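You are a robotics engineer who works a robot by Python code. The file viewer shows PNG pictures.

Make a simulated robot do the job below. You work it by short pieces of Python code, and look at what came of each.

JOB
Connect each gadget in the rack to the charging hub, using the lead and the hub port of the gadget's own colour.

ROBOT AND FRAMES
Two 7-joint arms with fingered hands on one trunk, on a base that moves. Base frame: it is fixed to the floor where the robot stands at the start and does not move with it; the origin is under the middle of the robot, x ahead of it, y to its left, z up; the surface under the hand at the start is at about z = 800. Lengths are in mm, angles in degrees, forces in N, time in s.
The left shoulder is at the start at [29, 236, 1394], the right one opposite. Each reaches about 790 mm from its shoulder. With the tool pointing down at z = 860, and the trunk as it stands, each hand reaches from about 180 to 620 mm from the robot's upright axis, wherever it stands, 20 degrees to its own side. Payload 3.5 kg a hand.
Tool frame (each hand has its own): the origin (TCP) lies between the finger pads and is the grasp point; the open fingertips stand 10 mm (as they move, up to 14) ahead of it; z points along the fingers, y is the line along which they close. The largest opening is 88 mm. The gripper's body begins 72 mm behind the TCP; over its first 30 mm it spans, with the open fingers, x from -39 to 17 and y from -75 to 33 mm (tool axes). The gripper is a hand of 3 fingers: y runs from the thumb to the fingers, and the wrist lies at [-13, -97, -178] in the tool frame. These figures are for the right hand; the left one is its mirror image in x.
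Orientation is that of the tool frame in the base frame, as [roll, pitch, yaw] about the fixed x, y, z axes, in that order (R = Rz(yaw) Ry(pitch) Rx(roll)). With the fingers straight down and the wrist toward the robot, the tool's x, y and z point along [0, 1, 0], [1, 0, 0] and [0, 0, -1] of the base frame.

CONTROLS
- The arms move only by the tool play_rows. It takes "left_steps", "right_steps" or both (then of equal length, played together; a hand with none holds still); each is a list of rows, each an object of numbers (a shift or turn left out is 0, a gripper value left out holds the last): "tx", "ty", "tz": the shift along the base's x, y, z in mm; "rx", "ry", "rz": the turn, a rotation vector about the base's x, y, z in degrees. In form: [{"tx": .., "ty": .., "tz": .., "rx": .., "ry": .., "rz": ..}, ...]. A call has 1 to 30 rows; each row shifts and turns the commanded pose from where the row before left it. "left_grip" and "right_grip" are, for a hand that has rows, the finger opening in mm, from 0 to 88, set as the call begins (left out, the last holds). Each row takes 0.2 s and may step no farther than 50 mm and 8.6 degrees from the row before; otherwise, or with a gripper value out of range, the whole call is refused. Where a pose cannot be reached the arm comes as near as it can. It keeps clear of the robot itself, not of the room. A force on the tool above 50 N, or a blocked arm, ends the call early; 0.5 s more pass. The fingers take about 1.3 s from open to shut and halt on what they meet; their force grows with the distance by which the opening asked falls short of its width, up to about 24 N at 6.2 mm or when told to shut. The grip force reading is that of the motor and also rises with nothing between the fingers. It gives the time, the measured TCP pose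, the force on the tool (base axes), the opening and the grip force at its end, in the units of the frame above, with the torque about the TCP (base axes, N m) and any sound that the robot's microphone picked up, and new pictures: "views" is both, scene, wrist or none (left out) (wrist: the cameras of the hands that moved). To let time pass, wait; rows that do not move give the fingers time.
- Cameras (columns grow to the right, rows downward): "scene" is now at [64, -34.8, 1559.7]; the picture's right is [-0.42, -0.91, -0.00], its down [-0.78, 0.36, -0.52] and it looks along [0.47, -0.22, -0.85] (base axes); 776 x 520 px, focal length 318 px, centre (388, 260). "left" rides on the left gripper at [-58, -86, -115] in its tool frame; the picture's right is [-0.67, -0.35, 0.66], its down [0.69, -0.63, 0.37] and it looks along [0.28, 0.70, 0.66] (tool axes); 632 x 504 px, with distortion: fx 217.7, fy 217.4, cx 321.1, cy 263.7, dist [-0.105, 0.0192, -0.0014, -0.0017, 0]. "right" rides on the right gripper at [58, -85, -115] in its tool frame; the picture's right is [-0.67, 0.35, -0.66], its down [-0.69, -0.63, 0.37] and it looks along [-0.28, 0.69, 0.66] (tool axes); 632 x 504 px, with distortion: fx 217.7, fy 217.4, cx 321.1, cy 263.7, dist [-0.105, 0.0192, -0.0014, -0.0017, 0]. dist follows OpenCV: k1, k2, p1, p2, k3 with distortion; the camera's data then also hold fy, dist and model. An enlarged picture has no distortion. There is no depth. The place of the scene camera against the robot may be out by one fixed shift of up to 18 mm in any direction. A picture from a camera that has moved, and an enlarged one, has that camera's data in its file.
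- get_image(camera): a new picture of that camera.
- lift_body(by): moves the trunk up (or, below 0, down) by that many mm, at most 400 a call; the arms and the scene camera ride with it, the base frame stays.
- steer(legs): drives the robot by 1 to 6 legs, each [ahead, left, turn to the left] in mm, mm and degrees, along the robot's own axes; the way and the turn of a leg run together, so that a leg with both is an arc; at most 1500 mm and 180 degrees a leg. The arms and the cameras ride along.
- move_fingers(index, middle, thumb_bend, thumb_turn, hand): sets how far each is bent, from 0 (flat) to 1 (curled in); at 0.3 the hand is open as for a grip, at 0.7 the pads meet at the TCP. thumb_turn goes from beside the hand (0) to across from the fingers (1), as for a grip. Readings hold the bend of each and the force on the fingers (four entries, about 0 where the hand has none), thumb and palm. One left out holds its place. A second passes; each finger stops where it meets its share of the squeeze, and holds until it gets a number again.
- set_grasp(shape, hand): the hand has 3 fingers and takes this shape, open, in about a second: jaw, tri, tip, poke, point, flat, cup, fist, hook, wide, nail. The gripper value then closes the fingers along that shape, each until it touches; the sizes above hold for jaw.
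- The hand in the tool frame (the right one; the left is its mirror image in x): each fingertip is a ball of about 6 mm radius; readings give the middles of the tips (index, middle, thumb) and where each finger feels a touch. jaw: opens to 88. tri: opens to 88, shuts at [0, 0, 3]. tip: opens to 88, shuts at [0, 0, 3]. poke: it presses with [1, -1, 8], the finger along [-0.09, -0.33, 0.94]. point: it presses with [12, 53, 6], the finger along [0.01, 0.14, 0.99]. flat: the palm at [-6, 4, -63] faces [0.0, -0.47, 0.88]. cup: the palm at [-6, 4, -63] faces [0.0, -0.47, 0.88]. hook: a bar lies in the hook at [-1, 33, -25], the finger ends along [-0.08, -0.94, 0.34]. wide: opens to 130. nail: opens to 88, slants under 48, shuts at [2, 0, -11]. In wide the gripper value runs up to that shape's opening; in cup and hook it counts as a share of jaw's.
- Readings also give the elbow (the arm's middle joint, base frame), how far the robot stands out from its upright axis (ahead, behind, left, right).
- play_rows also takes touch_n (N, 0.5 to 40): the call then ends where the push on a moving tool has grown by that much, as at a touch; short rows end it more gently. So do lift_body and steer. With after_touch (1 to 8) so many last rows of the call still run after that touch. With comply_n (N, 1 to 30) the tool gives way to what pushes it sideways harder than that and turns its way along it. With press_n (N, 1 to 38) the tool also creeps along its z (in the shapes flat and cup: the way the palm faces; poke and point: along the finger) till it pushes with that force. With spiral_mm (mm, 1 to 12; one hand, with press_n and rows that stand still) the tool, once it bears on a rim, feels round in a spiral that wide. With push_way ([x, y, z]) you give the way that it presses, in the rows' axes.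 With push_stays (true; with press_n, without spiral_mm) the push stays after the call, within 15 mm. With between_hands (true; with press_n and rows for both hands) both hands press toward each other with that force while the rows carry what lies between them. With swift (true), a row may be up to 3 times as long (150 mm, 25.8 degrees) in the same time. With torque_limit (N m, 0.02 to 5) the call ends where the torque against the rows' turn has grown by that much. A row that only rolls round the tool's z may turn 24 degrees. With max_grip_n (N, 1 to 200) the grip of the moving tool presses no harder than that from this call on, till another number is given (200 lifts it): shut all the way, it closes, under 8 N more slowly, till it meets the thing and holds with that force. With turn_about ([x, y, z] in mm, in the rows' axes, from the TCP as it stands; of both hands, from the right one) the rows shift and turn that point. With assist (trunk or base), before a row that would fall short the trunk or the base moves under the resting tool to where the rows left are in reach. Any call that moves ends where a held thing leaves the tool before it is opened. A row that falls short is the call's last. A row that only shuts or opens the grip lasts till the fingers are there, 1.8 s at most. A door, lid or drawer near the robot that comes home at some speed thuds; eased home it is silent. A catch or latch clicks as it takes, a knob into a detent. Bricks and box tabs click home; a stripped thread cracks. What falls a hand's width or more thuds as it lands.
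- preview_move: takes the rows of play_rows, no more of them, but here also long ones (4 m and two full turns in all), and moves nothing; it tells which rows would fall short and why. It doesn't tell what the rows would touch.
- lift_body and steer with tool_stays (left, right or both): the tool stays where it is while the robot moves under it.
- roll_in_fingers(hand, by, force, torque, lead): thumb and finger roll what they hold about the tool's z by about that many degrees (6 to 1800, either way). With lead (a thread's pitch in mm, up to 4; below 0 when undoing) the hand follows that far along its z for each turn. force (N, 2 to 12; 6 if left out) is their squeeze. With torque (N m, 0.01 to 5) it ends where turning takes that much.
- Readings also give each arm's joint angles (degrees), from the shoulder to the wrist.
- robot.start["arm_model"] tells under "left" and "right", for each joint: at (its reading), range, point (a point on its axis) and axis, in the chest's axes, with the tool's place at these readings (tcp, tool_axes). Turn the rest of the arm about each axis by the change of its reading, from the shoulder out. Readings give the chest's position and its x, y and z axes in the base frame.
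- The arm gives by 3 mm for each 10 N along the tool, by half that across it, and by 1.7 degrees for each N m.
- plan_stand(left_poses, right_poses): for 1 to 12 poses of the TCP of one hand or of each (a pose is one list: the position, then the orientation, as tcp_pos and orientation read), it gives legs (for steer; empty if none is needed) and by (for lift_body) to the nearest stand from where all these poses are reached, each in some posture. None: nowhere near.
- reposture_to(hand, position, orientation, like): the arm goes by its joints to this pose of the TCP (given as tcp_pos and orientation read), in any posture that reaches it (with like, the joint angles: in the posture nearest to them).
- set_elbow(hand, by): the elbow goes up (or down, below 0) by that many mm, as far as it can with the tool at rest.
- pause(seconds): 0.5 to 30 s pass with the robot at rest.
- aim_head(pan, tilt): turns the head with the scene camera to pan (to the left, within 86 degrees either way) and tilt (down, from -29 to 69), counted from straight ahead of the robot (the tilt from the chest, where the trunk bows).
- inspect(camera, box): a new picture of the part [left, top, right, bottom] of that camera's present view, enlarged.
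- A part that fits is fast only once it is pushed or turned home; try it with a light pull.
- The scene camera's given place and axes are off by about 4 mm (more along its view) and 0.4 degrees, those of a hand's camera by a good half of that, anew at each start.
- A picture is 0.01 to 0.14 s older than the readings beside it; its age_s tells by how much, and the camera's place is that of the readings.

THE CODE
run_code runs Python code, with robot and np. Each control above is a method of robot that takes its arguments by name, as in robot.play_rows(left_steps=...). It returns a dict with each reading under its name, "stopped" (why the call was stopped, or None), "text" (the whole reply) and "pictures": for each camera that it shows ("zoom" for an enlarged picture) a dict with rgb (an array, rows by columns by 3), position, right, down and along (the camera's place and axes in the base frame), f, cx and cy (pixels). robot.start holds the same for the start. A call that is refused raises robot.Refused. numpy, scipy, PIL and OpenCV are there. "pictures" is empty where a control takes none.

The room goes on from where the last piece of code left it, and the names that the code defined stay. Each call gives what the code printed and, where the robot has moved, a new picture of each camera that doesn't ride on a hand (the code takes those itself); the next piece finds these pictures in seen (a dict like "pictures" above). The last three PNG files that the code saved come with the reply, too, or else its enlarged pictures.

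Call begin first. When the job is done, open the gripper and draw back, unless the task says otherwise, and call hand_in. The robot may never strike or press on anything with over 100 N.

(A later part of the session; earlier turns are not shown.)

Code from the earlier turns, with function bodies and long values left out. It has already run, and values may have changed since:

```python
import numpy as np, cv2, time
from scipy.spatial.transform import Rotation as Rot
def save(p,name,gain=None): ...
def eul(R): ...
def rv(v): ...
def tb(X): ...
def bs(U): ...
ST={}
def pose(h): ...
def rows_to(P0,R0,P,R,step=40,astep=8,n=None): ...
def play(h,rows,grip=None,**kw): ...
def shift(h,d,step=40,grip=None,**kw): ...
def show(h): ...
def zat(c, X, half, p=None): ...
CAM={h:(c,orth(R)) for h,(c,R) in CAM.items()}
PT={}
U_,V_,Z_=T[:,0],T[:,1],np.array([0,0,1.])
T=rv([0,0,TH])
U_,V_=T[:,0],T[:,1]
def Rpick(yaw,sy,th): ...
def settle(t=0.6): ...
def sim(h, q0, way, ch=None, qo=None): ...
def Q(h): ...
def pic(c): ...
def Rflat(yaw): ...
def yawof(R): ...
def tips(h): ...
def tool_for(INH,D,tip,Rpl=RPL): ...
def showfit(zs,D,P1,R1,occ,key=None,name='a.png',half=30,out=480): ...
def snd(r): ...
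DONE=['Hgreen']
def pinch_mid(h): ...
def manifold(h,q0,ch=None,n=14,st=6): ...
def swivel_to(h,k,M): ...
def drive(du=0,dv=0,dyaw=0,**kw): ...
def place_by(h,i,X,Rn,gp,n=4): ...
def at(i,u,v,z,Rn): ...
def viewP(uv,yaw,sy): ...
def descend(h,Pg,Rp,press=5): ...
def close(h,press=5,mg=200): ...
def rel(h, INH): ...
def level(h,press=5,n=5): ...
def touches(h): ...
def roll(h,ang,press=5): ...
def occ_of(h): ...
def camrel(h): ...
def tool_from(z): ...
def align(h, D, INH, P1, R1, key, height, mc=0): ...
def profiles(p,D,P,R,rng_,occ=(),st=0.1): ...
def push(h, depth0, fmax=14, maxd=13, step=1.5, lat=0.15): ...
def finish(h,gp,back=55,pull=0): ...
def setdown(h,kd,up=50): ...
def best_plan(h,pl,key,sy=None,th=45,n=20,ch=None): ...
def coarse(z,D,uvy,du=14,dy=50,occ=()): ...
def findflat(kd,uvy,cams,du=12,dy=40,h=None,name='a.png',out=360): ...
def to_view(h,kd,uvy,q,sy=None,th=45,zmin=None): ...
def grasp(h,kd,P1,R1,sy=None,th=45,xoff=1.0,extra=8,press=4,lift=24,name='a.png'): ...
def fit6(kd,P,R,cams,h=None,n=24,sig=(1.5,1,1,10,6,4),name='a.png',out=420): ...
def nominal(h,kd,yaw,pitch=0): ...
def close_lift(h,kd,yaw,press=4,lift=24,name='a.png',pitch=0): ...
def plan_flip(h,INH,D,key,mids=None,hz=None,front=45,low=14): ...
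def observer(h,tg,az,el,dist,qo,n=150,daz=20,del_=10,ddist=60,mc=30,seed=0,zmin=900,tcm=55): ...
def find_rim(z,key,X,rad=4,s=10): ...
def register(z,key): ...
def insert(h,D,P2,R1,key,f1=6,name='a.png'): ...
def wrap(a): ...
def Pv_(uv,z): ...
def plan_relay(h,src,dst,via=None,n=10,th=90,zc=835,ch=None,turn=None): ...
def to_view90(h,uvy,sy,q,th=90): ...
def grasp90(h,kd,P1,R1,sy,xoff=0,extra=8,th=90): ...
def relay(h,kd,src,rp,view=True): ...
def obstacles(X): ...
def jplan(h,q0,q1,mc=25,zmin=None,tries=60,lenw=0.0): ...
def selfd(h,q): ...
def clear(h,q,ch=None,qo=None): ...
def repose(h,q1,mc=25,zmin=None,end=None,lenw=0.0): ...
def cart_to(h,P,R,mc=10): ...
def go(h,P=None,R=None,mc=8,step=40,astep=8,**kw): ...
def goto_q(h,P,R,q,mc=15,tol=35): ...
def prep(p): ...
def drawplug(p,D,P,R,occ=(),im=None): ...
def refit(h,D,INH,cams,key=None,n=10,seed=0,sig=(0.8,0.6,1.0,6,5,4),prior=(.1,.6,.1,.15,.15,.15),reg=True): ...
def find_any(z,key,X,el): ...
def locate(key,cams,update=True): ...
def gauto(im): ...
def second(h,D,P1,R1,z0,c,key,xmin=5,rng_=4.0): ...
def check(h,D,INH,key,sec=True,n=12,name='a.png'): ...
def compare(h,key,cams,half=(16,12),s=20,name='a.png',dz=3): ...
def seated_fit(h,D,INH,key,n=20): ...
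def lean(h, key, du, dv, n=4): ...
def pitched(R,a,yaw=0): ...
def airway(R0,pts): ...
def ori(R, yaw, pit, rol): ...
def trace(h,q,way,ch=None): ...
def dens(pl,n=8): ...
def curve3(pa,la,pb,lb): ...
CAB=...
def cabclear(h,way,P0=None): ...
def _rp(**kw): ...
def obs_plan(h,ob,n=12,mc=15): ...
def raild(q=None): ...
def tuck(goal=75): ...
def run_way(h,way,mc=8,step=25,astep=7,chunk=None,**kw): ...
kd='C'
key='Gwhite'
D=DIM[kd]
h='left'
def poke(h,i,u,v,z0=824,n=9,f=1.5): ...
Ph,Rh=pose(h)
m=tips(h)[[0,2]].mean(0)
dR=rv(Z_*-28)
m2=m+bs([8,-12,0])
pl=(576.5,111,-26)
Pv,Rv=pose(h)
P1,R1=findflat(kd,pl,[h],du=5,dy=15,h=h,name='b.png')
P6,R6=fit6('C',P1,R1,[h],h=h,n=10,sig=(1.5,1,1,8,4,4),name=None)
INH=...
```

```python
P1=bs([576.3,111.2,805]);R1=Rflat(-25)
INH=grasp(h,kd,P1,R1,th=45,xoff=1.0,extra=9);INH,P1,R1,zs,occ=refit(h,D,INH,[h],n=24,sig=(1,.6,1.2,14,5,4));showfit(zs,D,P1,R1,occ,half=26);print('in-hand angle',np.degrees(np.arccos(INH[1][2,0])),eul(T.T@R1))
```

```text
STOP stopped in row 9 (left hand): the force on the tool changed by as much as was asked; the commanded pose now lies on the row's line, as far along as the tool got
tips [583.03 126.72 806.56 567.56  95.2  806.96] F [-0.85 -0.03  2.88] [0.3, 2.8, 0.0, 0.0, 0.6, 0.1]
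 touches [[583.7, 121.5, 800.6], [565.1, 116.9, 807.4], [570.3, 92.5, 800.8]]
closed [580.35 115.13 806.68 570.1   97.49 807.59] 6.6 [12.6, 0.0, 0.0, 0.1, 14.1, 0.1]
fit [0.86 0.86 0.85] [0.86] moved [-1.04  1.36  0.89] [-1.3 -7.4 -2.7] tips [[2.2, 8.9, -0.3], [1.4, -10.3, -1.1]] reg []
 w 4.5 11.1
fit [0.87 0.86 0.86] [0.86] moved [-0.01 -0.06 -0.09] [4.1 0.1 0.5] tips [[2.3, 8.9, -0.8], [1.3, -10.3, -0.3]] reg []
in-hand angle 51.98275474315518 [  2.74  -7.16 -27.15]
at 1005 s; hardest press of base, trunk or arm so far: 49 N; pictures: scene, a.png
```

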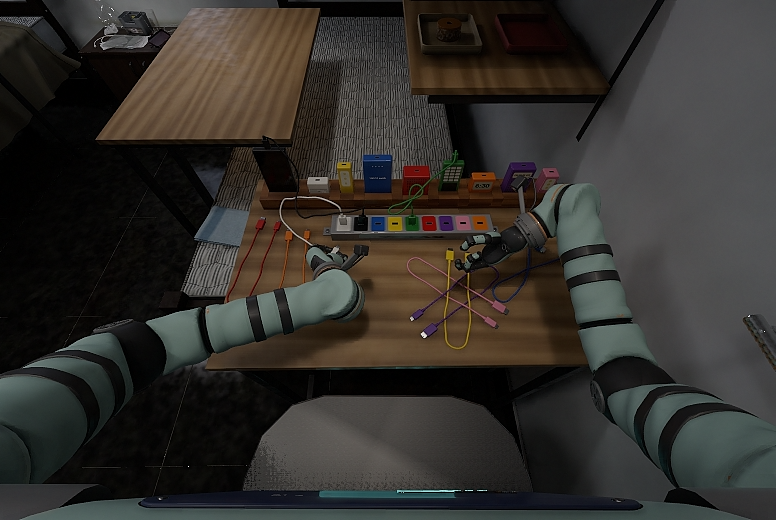

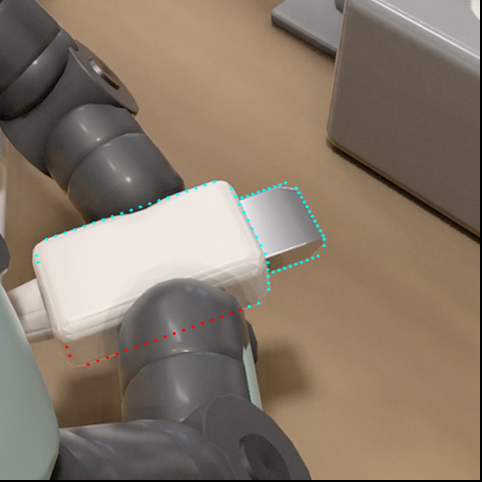

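```python
CAB['white']=np.array([[656,93,865],[657,97,895],[660,125,912],[665,170,905],[665,220,870],[655,265,825.]])
fp=plan_flip(h,INH,D,key,mids=[[560,140,950],[580,150,970]],hz=890,front=60,low=75);print(cabclear(h,fp[0][2]))
run_way(h,fp[0][2][:-1],step=18,astep=6);settle(.5);show(h)
INH,P1,R1,zs,occ=refit(h,D,INH,[h],key,reg=False);showfit(zs,D,P1,R1,occ,name='b.png')
Pt,Rt=tool_for(INH,D,PT[key]+[0,0,10]);s=sim(h,Q(h),[(Pt+[0,0,50],Rt),(Pt,Rt),(Pt-[0,0,22],Rt)]);print(s,cabclear(h,[(Pt+[0,0,50],Rt),(Pt,Rt),(Pt-[0,0,22],Rt)]))
ob=observer('right',PT[key]+[0,0,8],-118,22,290,s[0],n=500,daz=8,del_=8,mc=20);op=obs_plan('right',ob,n=15)
```

```text
11.52825581653331 False (array([  54.,   30.,  -58.,   43.,  137.,  -25., -130.]), (11.52825581653331, 'knuckle-Gyellow'), 24)
10.528344454461319 False (array([  55.,   31.,  -59.,   43.,  139.,  -24., -131.]), (11.528344454461319, 'knuckle-Gyellow'), 24)
[(48, 'black', 'knuckle'), (60, 'black', 'knuckle'), (73, 'black', 'knuckle'), (90, 'black', 'knuckle'), (106, 'black', 'knuckle'), (65, 'white', 'knuckle'), (31, 'black', 'thumb')]
left tb [712.15 153.93 955.7 ] z [ 0.79 -0.   -0.61] y [ 0.02 -1.    0.03] F [0.5, 0.0, -0.6] w 3.6 ff [11.3, 0.0, 0.0, 0.0, 11.3, 0.1] q [  73.   55.  -94.   84.  129.    4. -105.] elb [ 382.  408. 1221.]
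fit [0.81 0.8  0.8 ] [0.79] moved [ 0.43  0.37 -0.53] [-3.2 -1.1 -3.9] tips [[1.6, 9.3, 1.0], [1.6, -10.6, -0.4]] reg []
  tip-port [-59.26   0.54  73.7 ] ang [-3.2 -1.  -3.7]
(array([  51.6 ,   25.9 ,  -43.57,   36.47,  136.58,  -36.65, -136.67]), True, (14.503925250977233, 'thumb-Gblack'), np.float64(27.418066995077226)) [(16, 'black', 'thumb'), (2, 'black', 'flange'), (-12, 'black', 'flange')]
obs [607.  95. 967.] [  46.  -14.   20.   46.   93. -107.  143.] ((59.00940864394546, 'cam-Gblue'), -113, 23, 239)
obs [580.  25. 996.] [  39.   -8.   14.   65.  107. -124.  148.] ((61.54418247953211, 'elbow-trunk'), -111, 27, 319)
way [607.  95. 967.] [  46.  -12.   14.   46.   98. -103.  143.] ((32.409526473628546, 'wrist-cables'), np.float64(11.44938811630377), (27, 'green', 'cam'), (-113, 23, 239))
way [580.  25. 996.] [  38.   -7.   12.   65.  109. -122.  147.] ((63.23250531671039, 'knuckle-cables'), np.float64(16.343280813983863), (68, 'green', 'knuckle'), (-111, 27, 319))
at 1016 s; hardest press of base, trunk or arm so far: 49 N; pictures: scene, b.png
```

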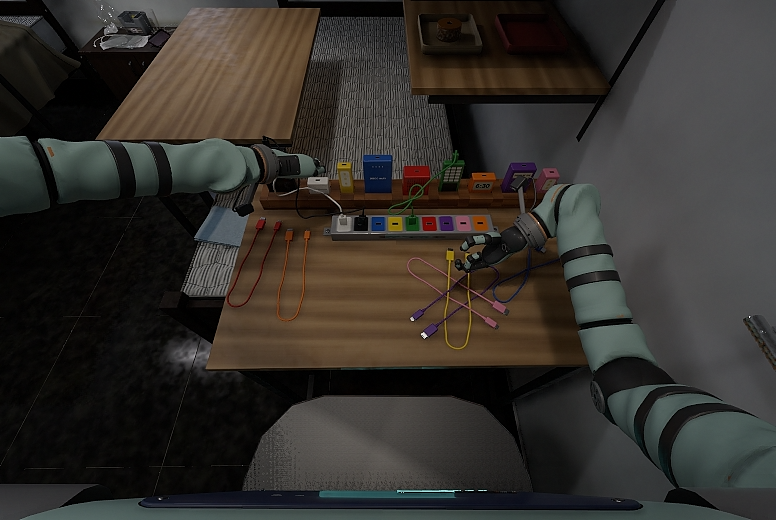

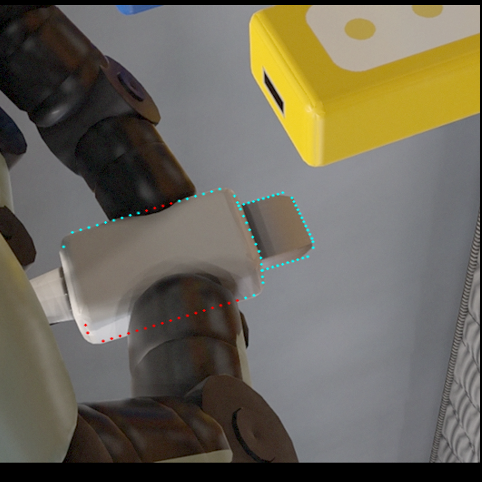

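```python
run_way('right',op[1][1],mc=10,step=30,astep=7);show('right');settle(.5)
locate(key,['right','scene'])
run_way(h,[(Pt+[0,0,50],Rt),(Pt,Rt)],step=8,mc=3);settle(.5)
INH,P1,R1,zs,occ=refit(h,D,INH,[h],key,reg=False);align(h,D,INH,P1,R1,key,6)
INH,P1,R1,P2=check(h,D,INH,key);save(zat('right',PT[key]+[0,0,30],110),'b.png')
```

```text
right tb [580.14  25.27 995.3 ] z [-0.04  0.93  0.36] y [-0.19  0.35 -0.92] F [-0.2, -0.5, 0.0] w 25.3 ff [0.0, 0.0, 0.1, 0.0, 0.1, 0.0] q [ 39.  12. -19.  67. 124. -94. 137.] elb [ 320. -272. 1023.]
right el 29 score 0.92 du 1.44 rest [0.   0.07 0.12]
scene el 43 score 0.93 du 0.13 rest [-0.    0.12  0.03]
fit [0.76 0.76 0.75] [0.76] moved [-0.32 -0.12 -0.27] [ 0.1 -0.4  4.4] tips [[2.3, 9.0, -0.0], [1.1, -10.6, -0.1]] reg []
  tip-port [ 0.37 -1.36 12.02] ang [ 0.3 -0.5  4.3]
fit [0.73 0.72 0.72] [0.72] moved [-0.1  -0.3   0.36] [-2.5 -0.8 -0.9] tips [[2.3, 9.3, -0.0], [1.4, -10.2, -0.9]] reg [array([ 0.17,  0.43, -0.39])]
  tip-port [0.24 0.82 6.14] ang [-2.7 -0.8 -0.9]
second view: score 0.68 slide 0.00 across 0.60 reg None tip-port [0.24 0.82 6.14]
at 1029 s; hardest press of base, trunk or arm so far: 49 N; pictures: scene, a.png, b.png
```

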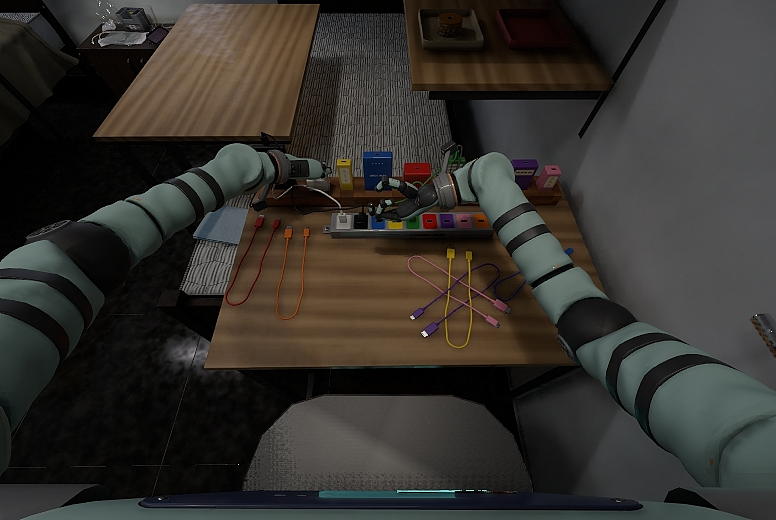

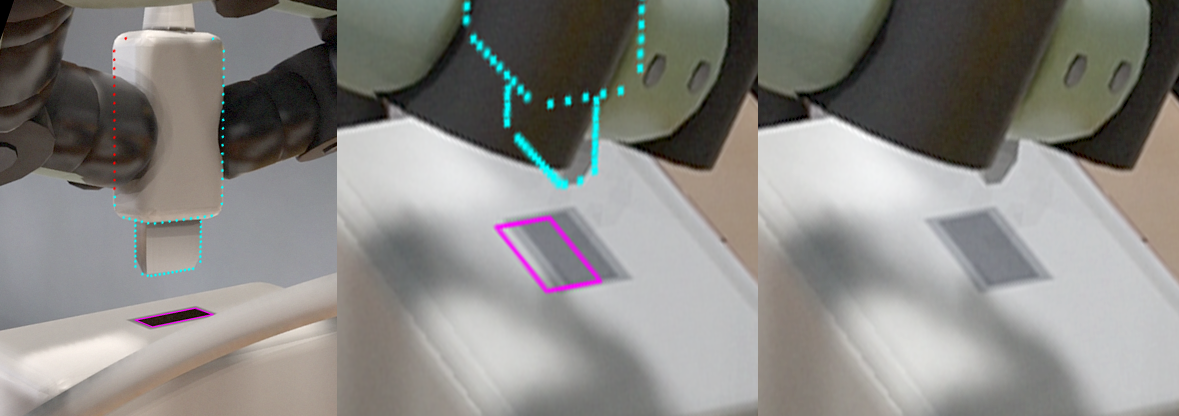

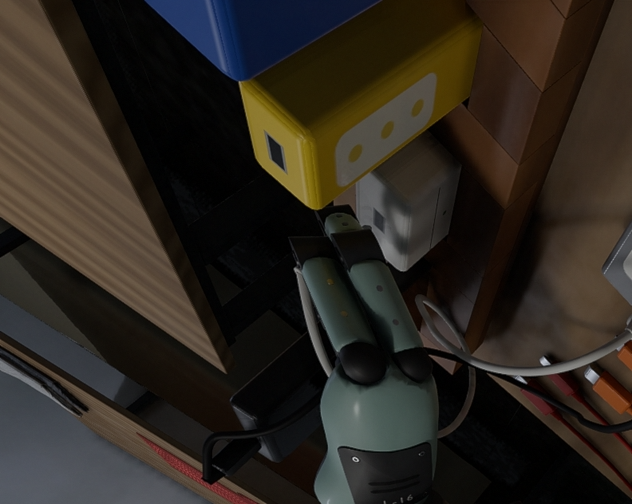

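```python
def slide(h,P1,s):
    c=pose(h)[0]+pose(h)[1]@CAM[h][0];d_=P1+np.array([0,0,-18])-c;return P1+s*d_/np.linalg.norm(d_)
P2=slide(h,P1,-1.0);print(tb(P2+R1[:,0]*18-PT[key]))
d,sn=insert(h,D,P2,R1,key,f1=5);touches(h)
```

```text
[-0.53  1.4   6.37]
1.2:[0.6, 0.1, 0.6] -0.1:[0.4, 0.3, 0.9] -1.4:[0.1, -0.2, 1.8] -2.7:[0.1, -0.3, 2.4] -4.0:[0.0, -0.2, 5.4] [] w 2.6 23.7
at 1035 s; hardest press of base, trunk or arm so far: 49 N; pictures: scene, a.png
```

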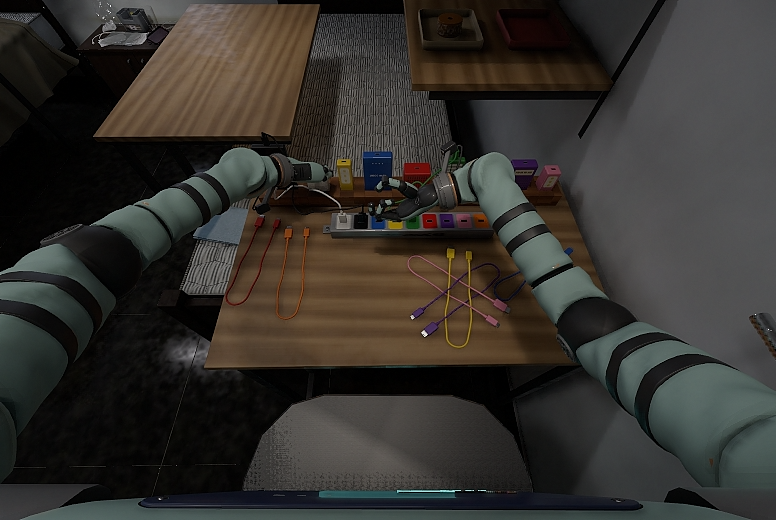

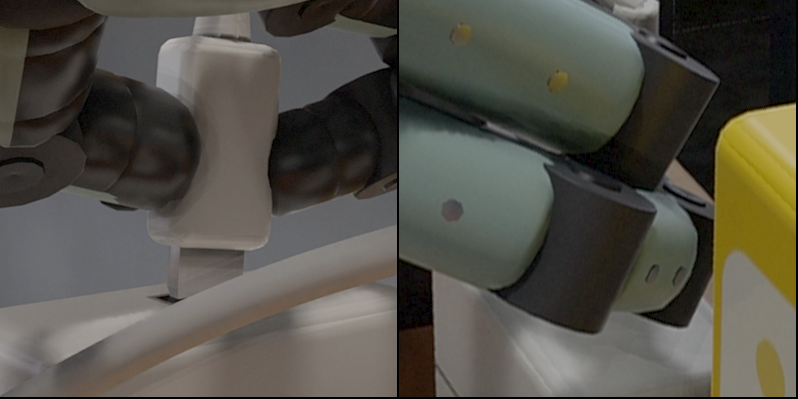

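```python
shift(h,[0,0,8.5],step=1.5);settle(.6)
INH,P1,R1,P2=check(h,D,INH,key);compare(h,key,[h,'right'],half=(12,10),s=22,name='b.png')
```

```text
fit [0.72 0.71 0.71] [0.74] moved [-0.53  0.17 -0.17] [3.4 6.4 0.9] tips [[4.3, 9.7, 0.4], [0.7, -11.2, -0.2]] reg [None]
  tip-port [ 1.95 -2.87  5.54] ang [ 0.8  5.6 -0.3]
second view: score 0.59 slide 4.00 across 0.90 reg None tip-port [ 5.12 -5.12  4.62]
left right is [-0.57 -0.82  0.  ] view [ 0.79 -0.55 -0.25]
right right is [ 0.93 -0.36  0.  ] view [ 0.32  0.82 -0.47]
at 1038 s; hardest press of base, trunk or arm so far: 49 N; pictures: scene, a.png, b.png
```

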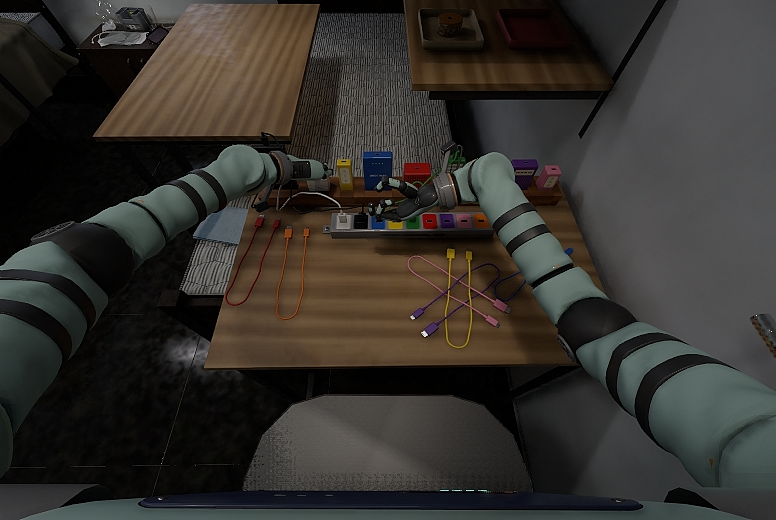

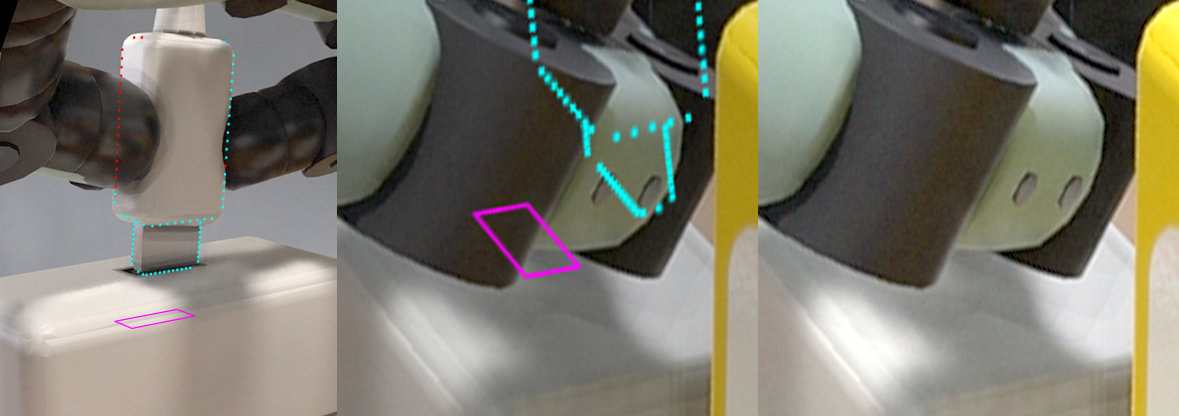

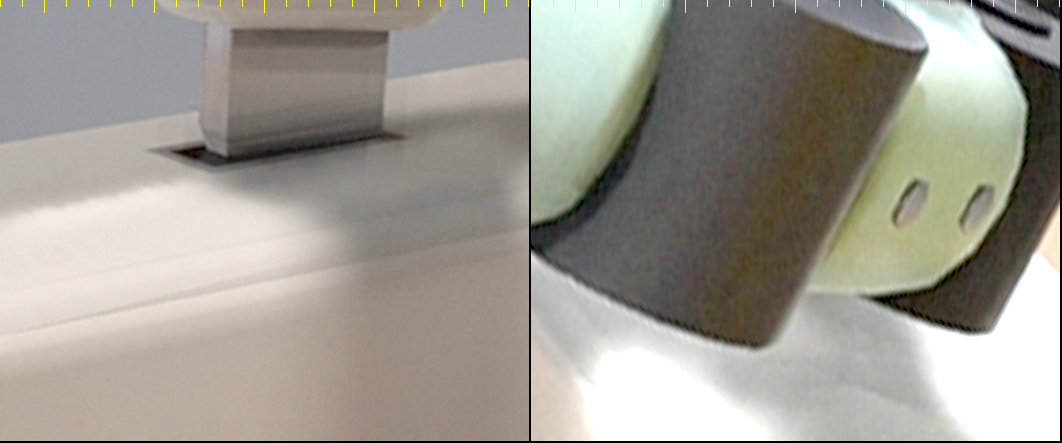

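```python
shift(h,[0,0,-6],step=1);d=-1.5;r=play(h,[{}]*2);print(tb(r[h+'_mean force']))
lean(h,key,0,4)
d,sn=push(h,d,fmax=8,maxd=9,step=1.2)
Ps,Rs,im=seated_fit(h,D,INH,key);save(im,'a.png');compare(h,key,[h],half=(14,12),s=20,name='b.png',dz=6)
```

```text
[ 0.37 -0.76  1.19]
lean [ 0.06 -0.63  0.56] []
-2.7:[0.1, 0.2, 2.5] -3.9:[0.8, -0.2, 4.8] -5.1:[0.7, -0.0, 5.2] -6.3:[0.6, 1.2, 6.9] -7.5:[0.4, -0.1, 7.6] -8.7:[1.2, -0.0, 9.9] [] w 2.2 24.4
seated: score 0.72 lean u 0.9 v -2.7 twist 2.4 tip-port [ 0.07 -0.47 -3.38]
left right is [-0.58 -0.81  0.  ] view [ 0.81 -0.58 -0.12]
at 1046 s; hardest press of base, trunk or arm so far: 49 N; pictures: scene, a.png, b.png
```

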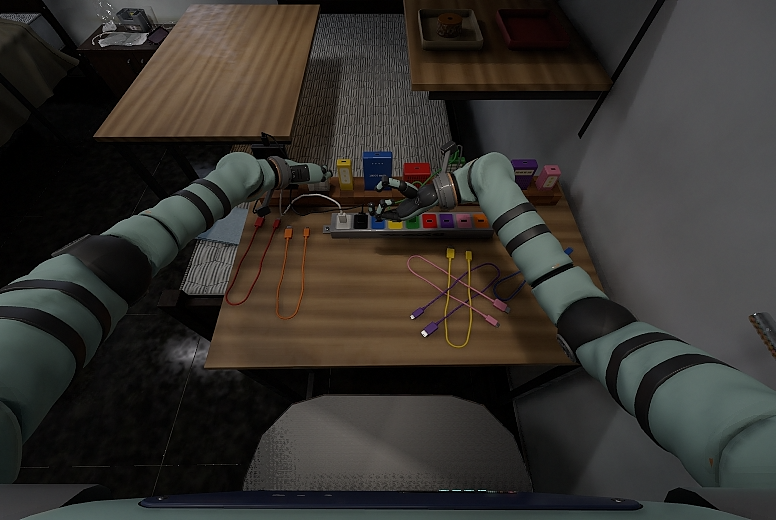

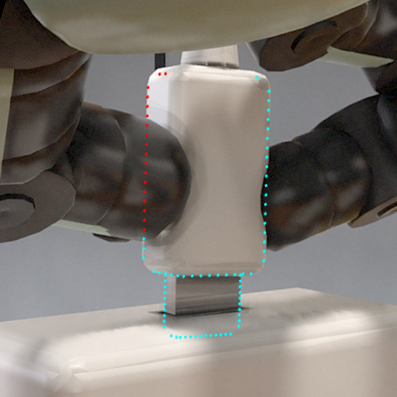

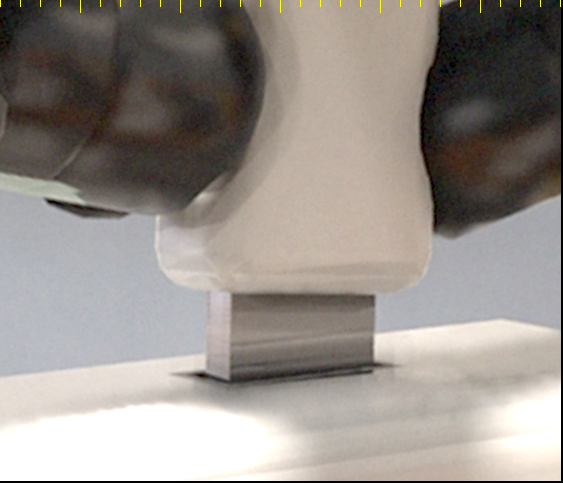

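```python
lean(h,key,-0.5,3)
d,sn=push(h,d,fmax=19,maxd=18,step=1.3);touches(h);compare(h,key,[h],half=(20,16),s=14,name='b.png',dz=10)
```

```text
lean [-0.51 -0.21  8.39] []
-10.0:[0.1, 0.4, 11.8] -11.3:[1.4, 0.2, 13.4] -12.6:[-0.4, 1.0, 14.1] -13.9:[0.7, 0.7, 14.8] -15.2:[0.9, 1.1, 16.9] -16.5:[0.0, -0.2, 13.6] -17.8:[1.4, -0.7, 15.8] -19.1:[-0.2, -1.0, 18.2] [] w 2.2 35.8
left right is [-0.58 -0.81  0.  ] view [ 0.81 -0.58 -0.01]
at 1055 s; hardest press of base, trunk or arm so far: 49 N; pictures: scene, b.png
```

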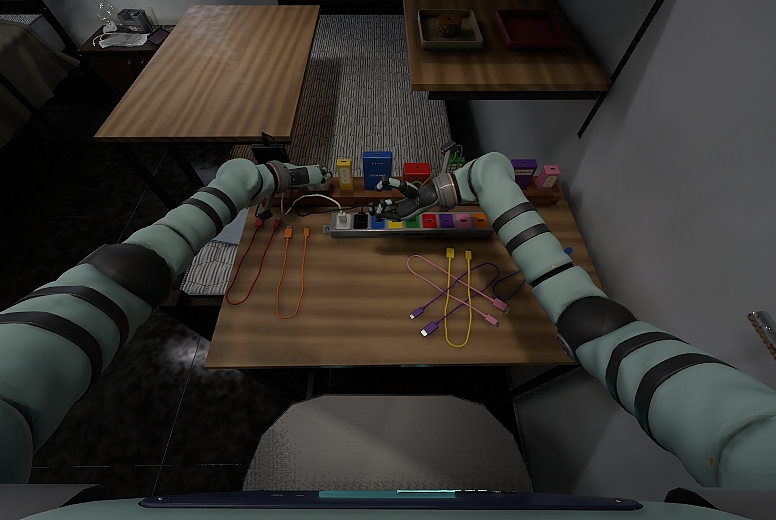

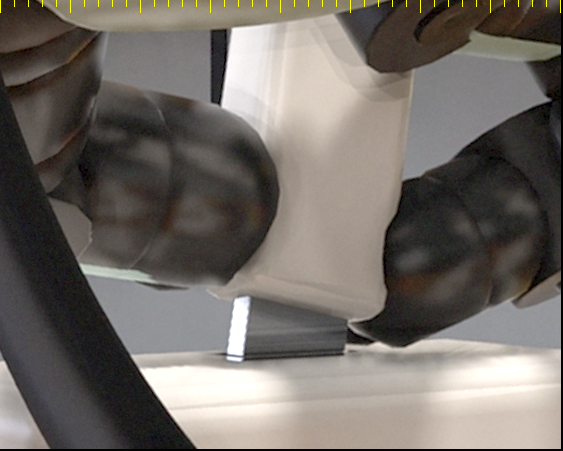

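```python
def ease(h,to=1.0):
    F=ST[h+'_mean force'][2] if h+'_mean force' in ST else 10
    for i in range(12):
        st=float(np.clip((F-to)*0.35,0.6,3));r=play(h,[dict(tz=st/2)]*2+[{}]*2);F=r[h+'_mean force'][2]
        if snd(r): print(snd(r))
        if F<to+0.7: break
    print('eased',F)
ease(h,1.5);play(h,[{}]*4,grip=20);shift(h,[0,0,6],step=2);settle(.6)
print((tips(h)[[0,2]]-PT[key])@T, tb(pose(h)[1][:,1]),tb(pose(h)[1][:,2]))
compare(h,key,[h,'right'],half=(20,18),s=13,name='b.png',dz=12)
```

```text
eased 2.19
[[  1.7  -20.57  14.04]
 [  3.02  12.05   8.54]] [-0.03 -0.99  0.14] [ 0.81 -0.11 -0.58]
left right is [-0.59 -0.81  0.  ] view [ 0.81 -0.59 -0.03]
right right is [ 0.93 -0.36  0.  ] view [ 0.32  0.84 -0.44]
at 1062 s; hardest press of base, trunk or arm so far: 49 N; pictures: scene, b.png
```

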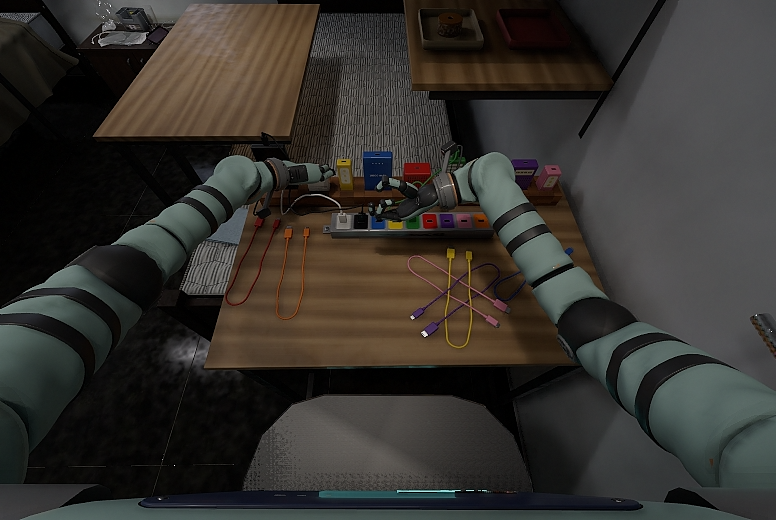

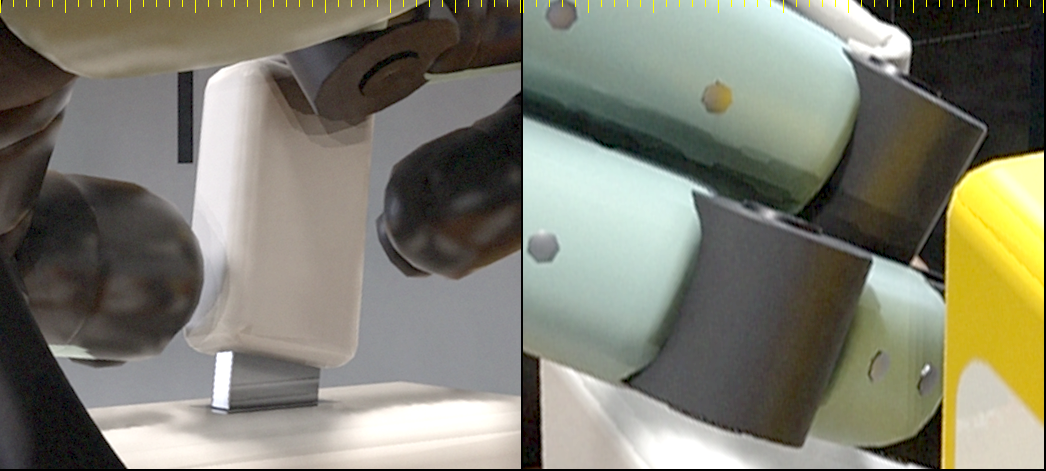

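```python
def centre_on(h,key,z,du=0,dv=0.6,th=None):
    Ph,Rh=pose(h);t=tips(h)[[0,2]];m=t.mean(0);e=(t[0]-t[1]);e/=np.linalg.norm(e);sy=1 if h=='left' else -1
    dR=Rot.align_vectors([-V_*sy],[e])[0].as_matrix();Rn=dR@Rh
    if th is not None: Rn=rv(V_*(np.degrees(np.arccos(-Rn[2,2]))-th))@Rn;dR=Rn@Rh.T
    Pn=PT[key]+bs([du,dv*sy,z])+dR@(Ph-m);play(h,rows_to(Ph,Rh,Pn,Rn,2,2)+[{}]*2);settle(.5);print('tips',((tips(h)[[0,2]]-PT[key])@T).round(1).tolist())
centre_on(h,key,17,du=0.5,th=47)
compare(h,key,[h,'right'],half=(20,18),s=13,name='b.png',dz=12)
```

```text
tips [[-0.9, -15.5, 17.9], [-0.8, 17.6, 17.9]]
left right is [-0.58 -0.82  0.  ] view [ 0.79 -0.56 -0.26]
right right is [ 0.93 -0.36  0.  ] view [ 0.32  0.84 -0.44]
at 1065 s; hardest press of base, trunk or arm so far: 49 N; pictures: scene, b.png
```

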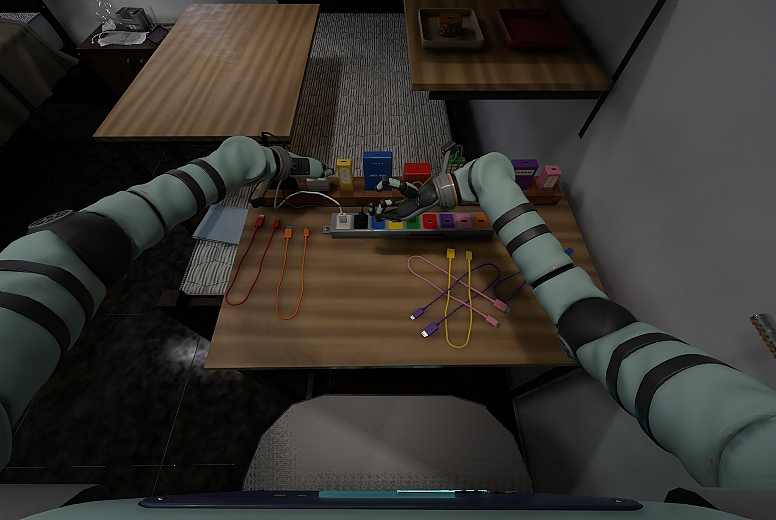

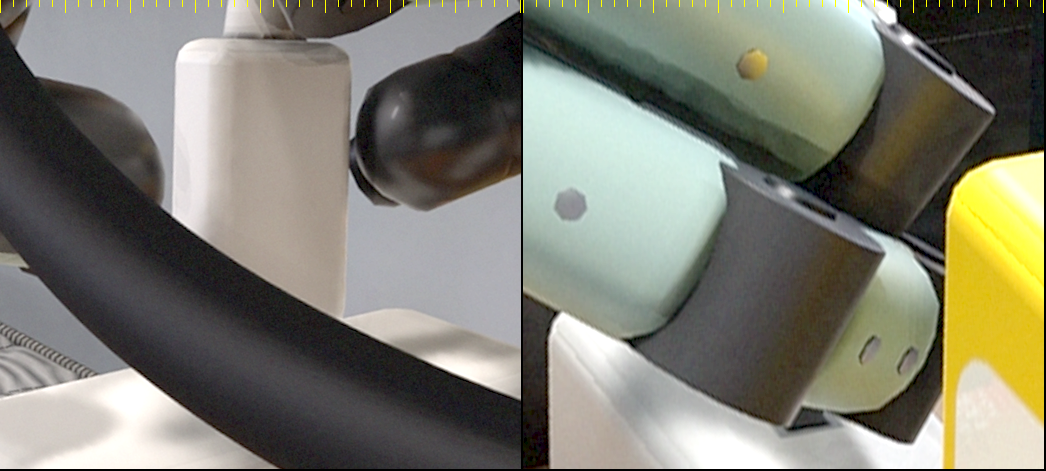

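```python
shift(h,bs([1.5,0,0]),step=1);r=play(h,[{}]*5,grip=0,max_grip_n=200);print(r[h+'_width'],r[h+'_finger forces'],tb(r[h+'_mean force']),((tips(h)[[0,2]]-PT[key])@T).round(1).tolist())
d,sn=push(h,-3,fmax=13,maxd=12,step=1.2);print(((tips(h)[[0,2]]-PT[key])@T).round(1).tolist());compare(h,key,[h,'right'],half=(20,18),s=13,name='b.png',dz=12)
```

```text
6.9 [21.2, 0.0, 0.1, 0.0, 20.2, 0.0] [-0.31 -0.64  0.56] [[0.5, -10.0, 16.8], [1.0, 11.8, 18.6]]
-4.2:[-0.6, -1.2, 4.6] -5.4:[0.3, -0.7, 6.3] -6.6:[0.3, -2.3, 7.2] -7.8:[0.2, -1.8, 9.1] -9.0:[0.0, -2.0, 9.0] -10.2:[-0.2, -1.9, 10.2] -11.4:[0.1, -2.5, 12.2] -12.6:[-0.2, -0.2, 13.4] [] w 7.3 22.9
[[1.5, -11.8, 10.9], [1.7, 9.0, 17.7]]
left right is [-0.57 -0.82  0.  ] view [ 0.8  -0.56 -0.24]
right right is [ 0.93 -0.36  0.  ] view [ 0.32  0.83 -0.45]
at 1078 s; hardest press of base, trunk or arm so far: 49 N; pictures: scene, b.png
```

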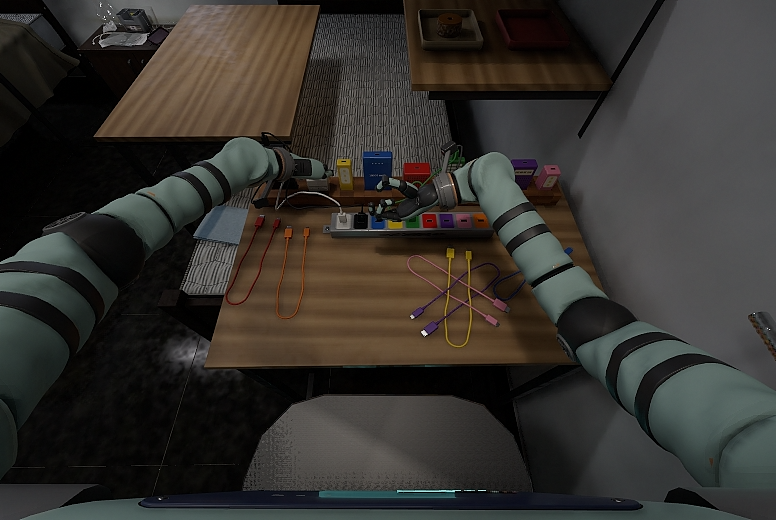

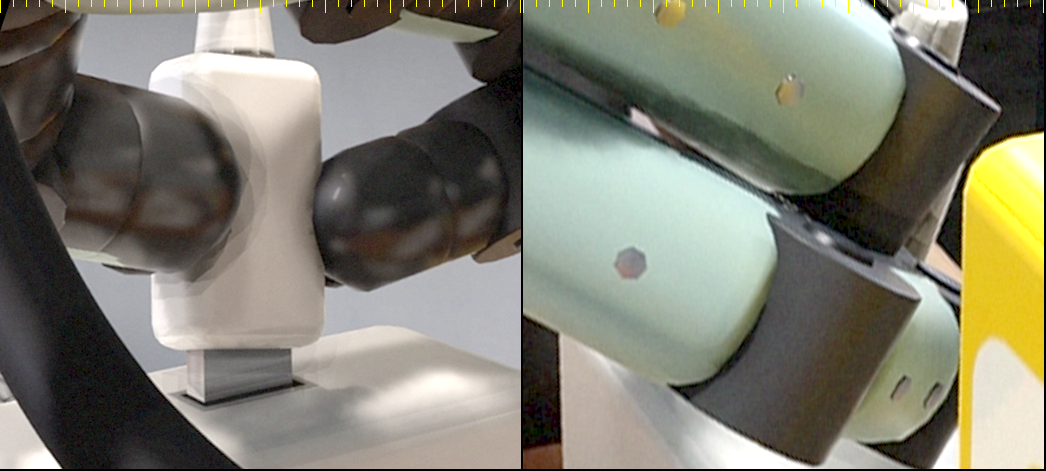

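```python
def tp(h,key): return ((tips(h)[[0,2]]-PT[key])@T).round(1).tolist()
r=lean(h,key,-3,5,n=5);print(tp(h,key))
r=lean(h,key,-2,4,n=5);print(tp(h,key))
compare(h,key,[h,'right'],half=(20,18),s=13,name='b.png',dz=12)
```

```text
lean [-0.5  -1.18  9.29] []
[[0.4, -9.6, 12.7], [1.2, 9.6, 16.6]]
lean [-0.55 -0.5   9.77] []
[[-0.3, -11.0, 10.6], [0.6, 9.1, 13.8]]
left right is [-0.59 -0.81  0.  ] view [ 0.81 -0.59 -0.07]
right right is [ 0.93 -0.36  0.  ] view [ 0.32  0.83 -0.45]
at 1081 s; hardest press of base, trunk or arm so far: 49 N; pictures: scene, b.png
```

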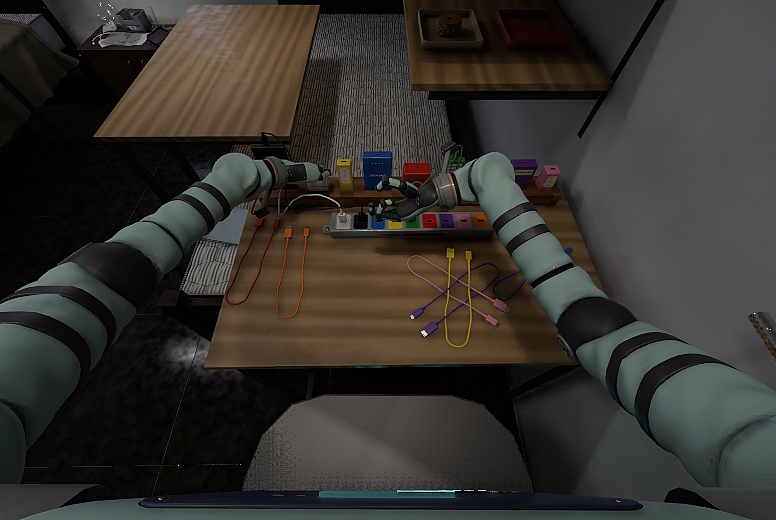

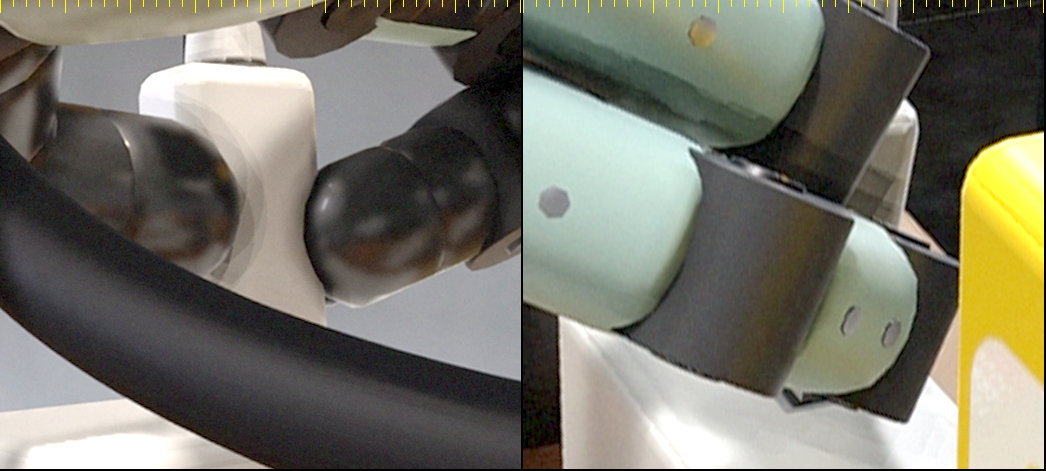

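```python
d,sn=push(h,d,fmax=16,maxd=-d+5,step=1.0,lat=0);print(tp(h,key))
compare(h,key,[h,'right'],half=(20,18),s=13,name='b.png',dz=12)
```

```text
-13.6:[-0.5, -0.5, 10.1] -14.6:[-1.2, -0.2, 10.4] -15.6:[-1.3, 1.0, 9.0] ['heard: snap'] w 6.5 22.6
[[-0.6, -8.1, 8.5], [0.2, 11.3, 10.8]]
left right is [-0.59 -0.81  0.  ] view [ 0.81 -0.59 -0.05]
right right is [ 0.93 -0.36  0.  ] view [ 0.32  0.83 -0.45]
at 1084 s; hardest press of base, trunk or arm so far: 49 N; pictures: scene, b.png
```

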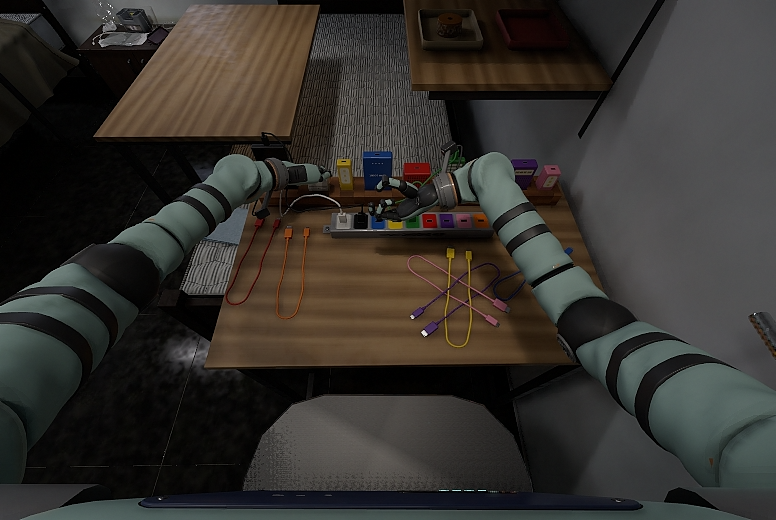

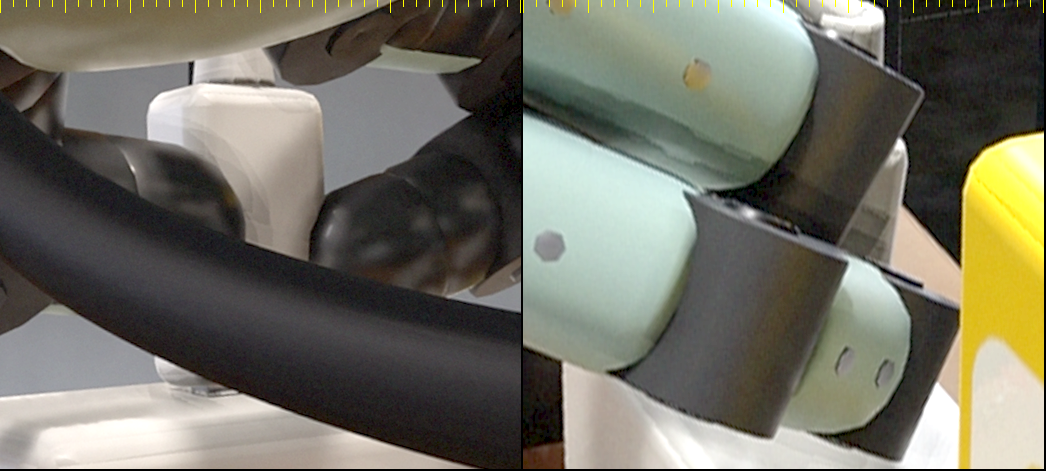

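```python
finish(h,20,back=45);DONE.append(key)
save(zat('right',PT[key]+[0,0,30],110),'a.png');save(pic(h),'b.png');show(h)
```

```text
home 12.36 []
eased 0.16
[]
left tb [735.13 162.64 901.6 ] z [ 0.79 -0.08 -0.61] y [-0.   -0.99  0.13] F [0.3, -0.2, -1.0] w 20.5 ff [0.0, 0.0, 0.0, 0.0, 0.1, 0.0] q [  47.   42.  -54.   67.  123.  -22. -114.] elb [ 351.  391. 1092.]
at 1092 s; hardest press of base, trunk or arm so far: 49 N; pictures: scene, a.png, b.png
```

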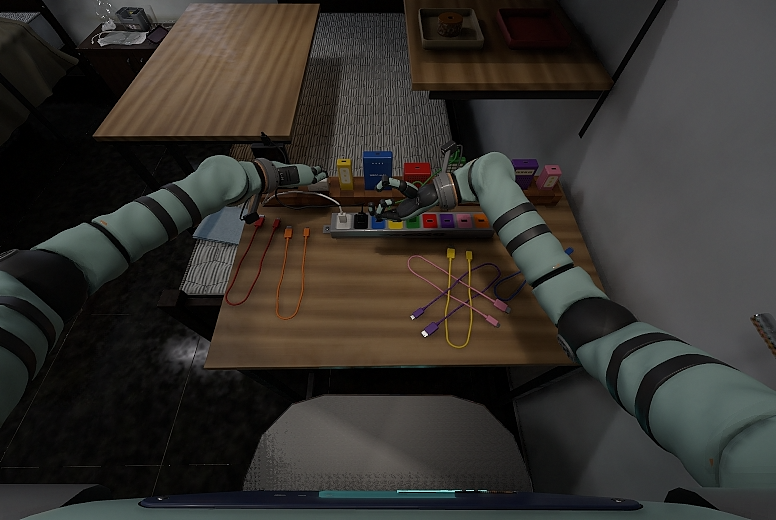

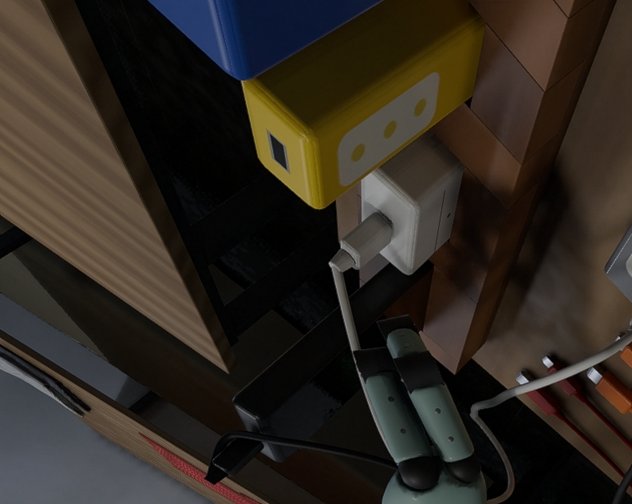

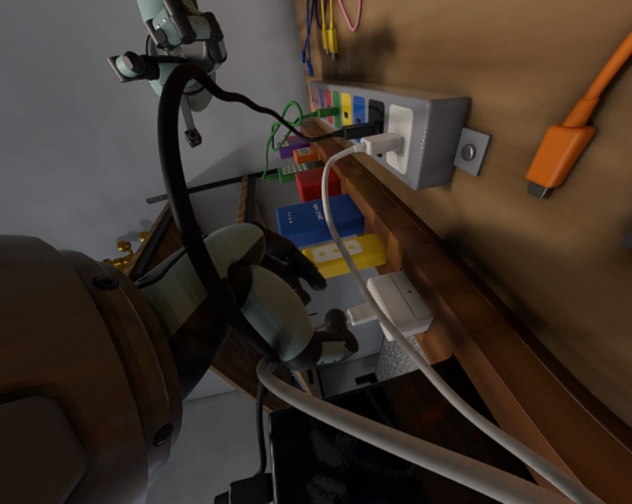

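```python
Ph,Rh=pose(h);r=go(h,Ph+bs([-45,0,60]),Rh,step=6,touch_n=3);print(r['stopped']);save(pic(h),'b.png')
r=go(h,Ph+bs([-130,10,120]),Rh,step=12);save(zat('scene',bs([690,180,880]),80),'a.png')
```

```text
None
at 1099 s; hardest press of base, trunk or arm so far: 49 N; pictures: scene, b.png, a.png
```

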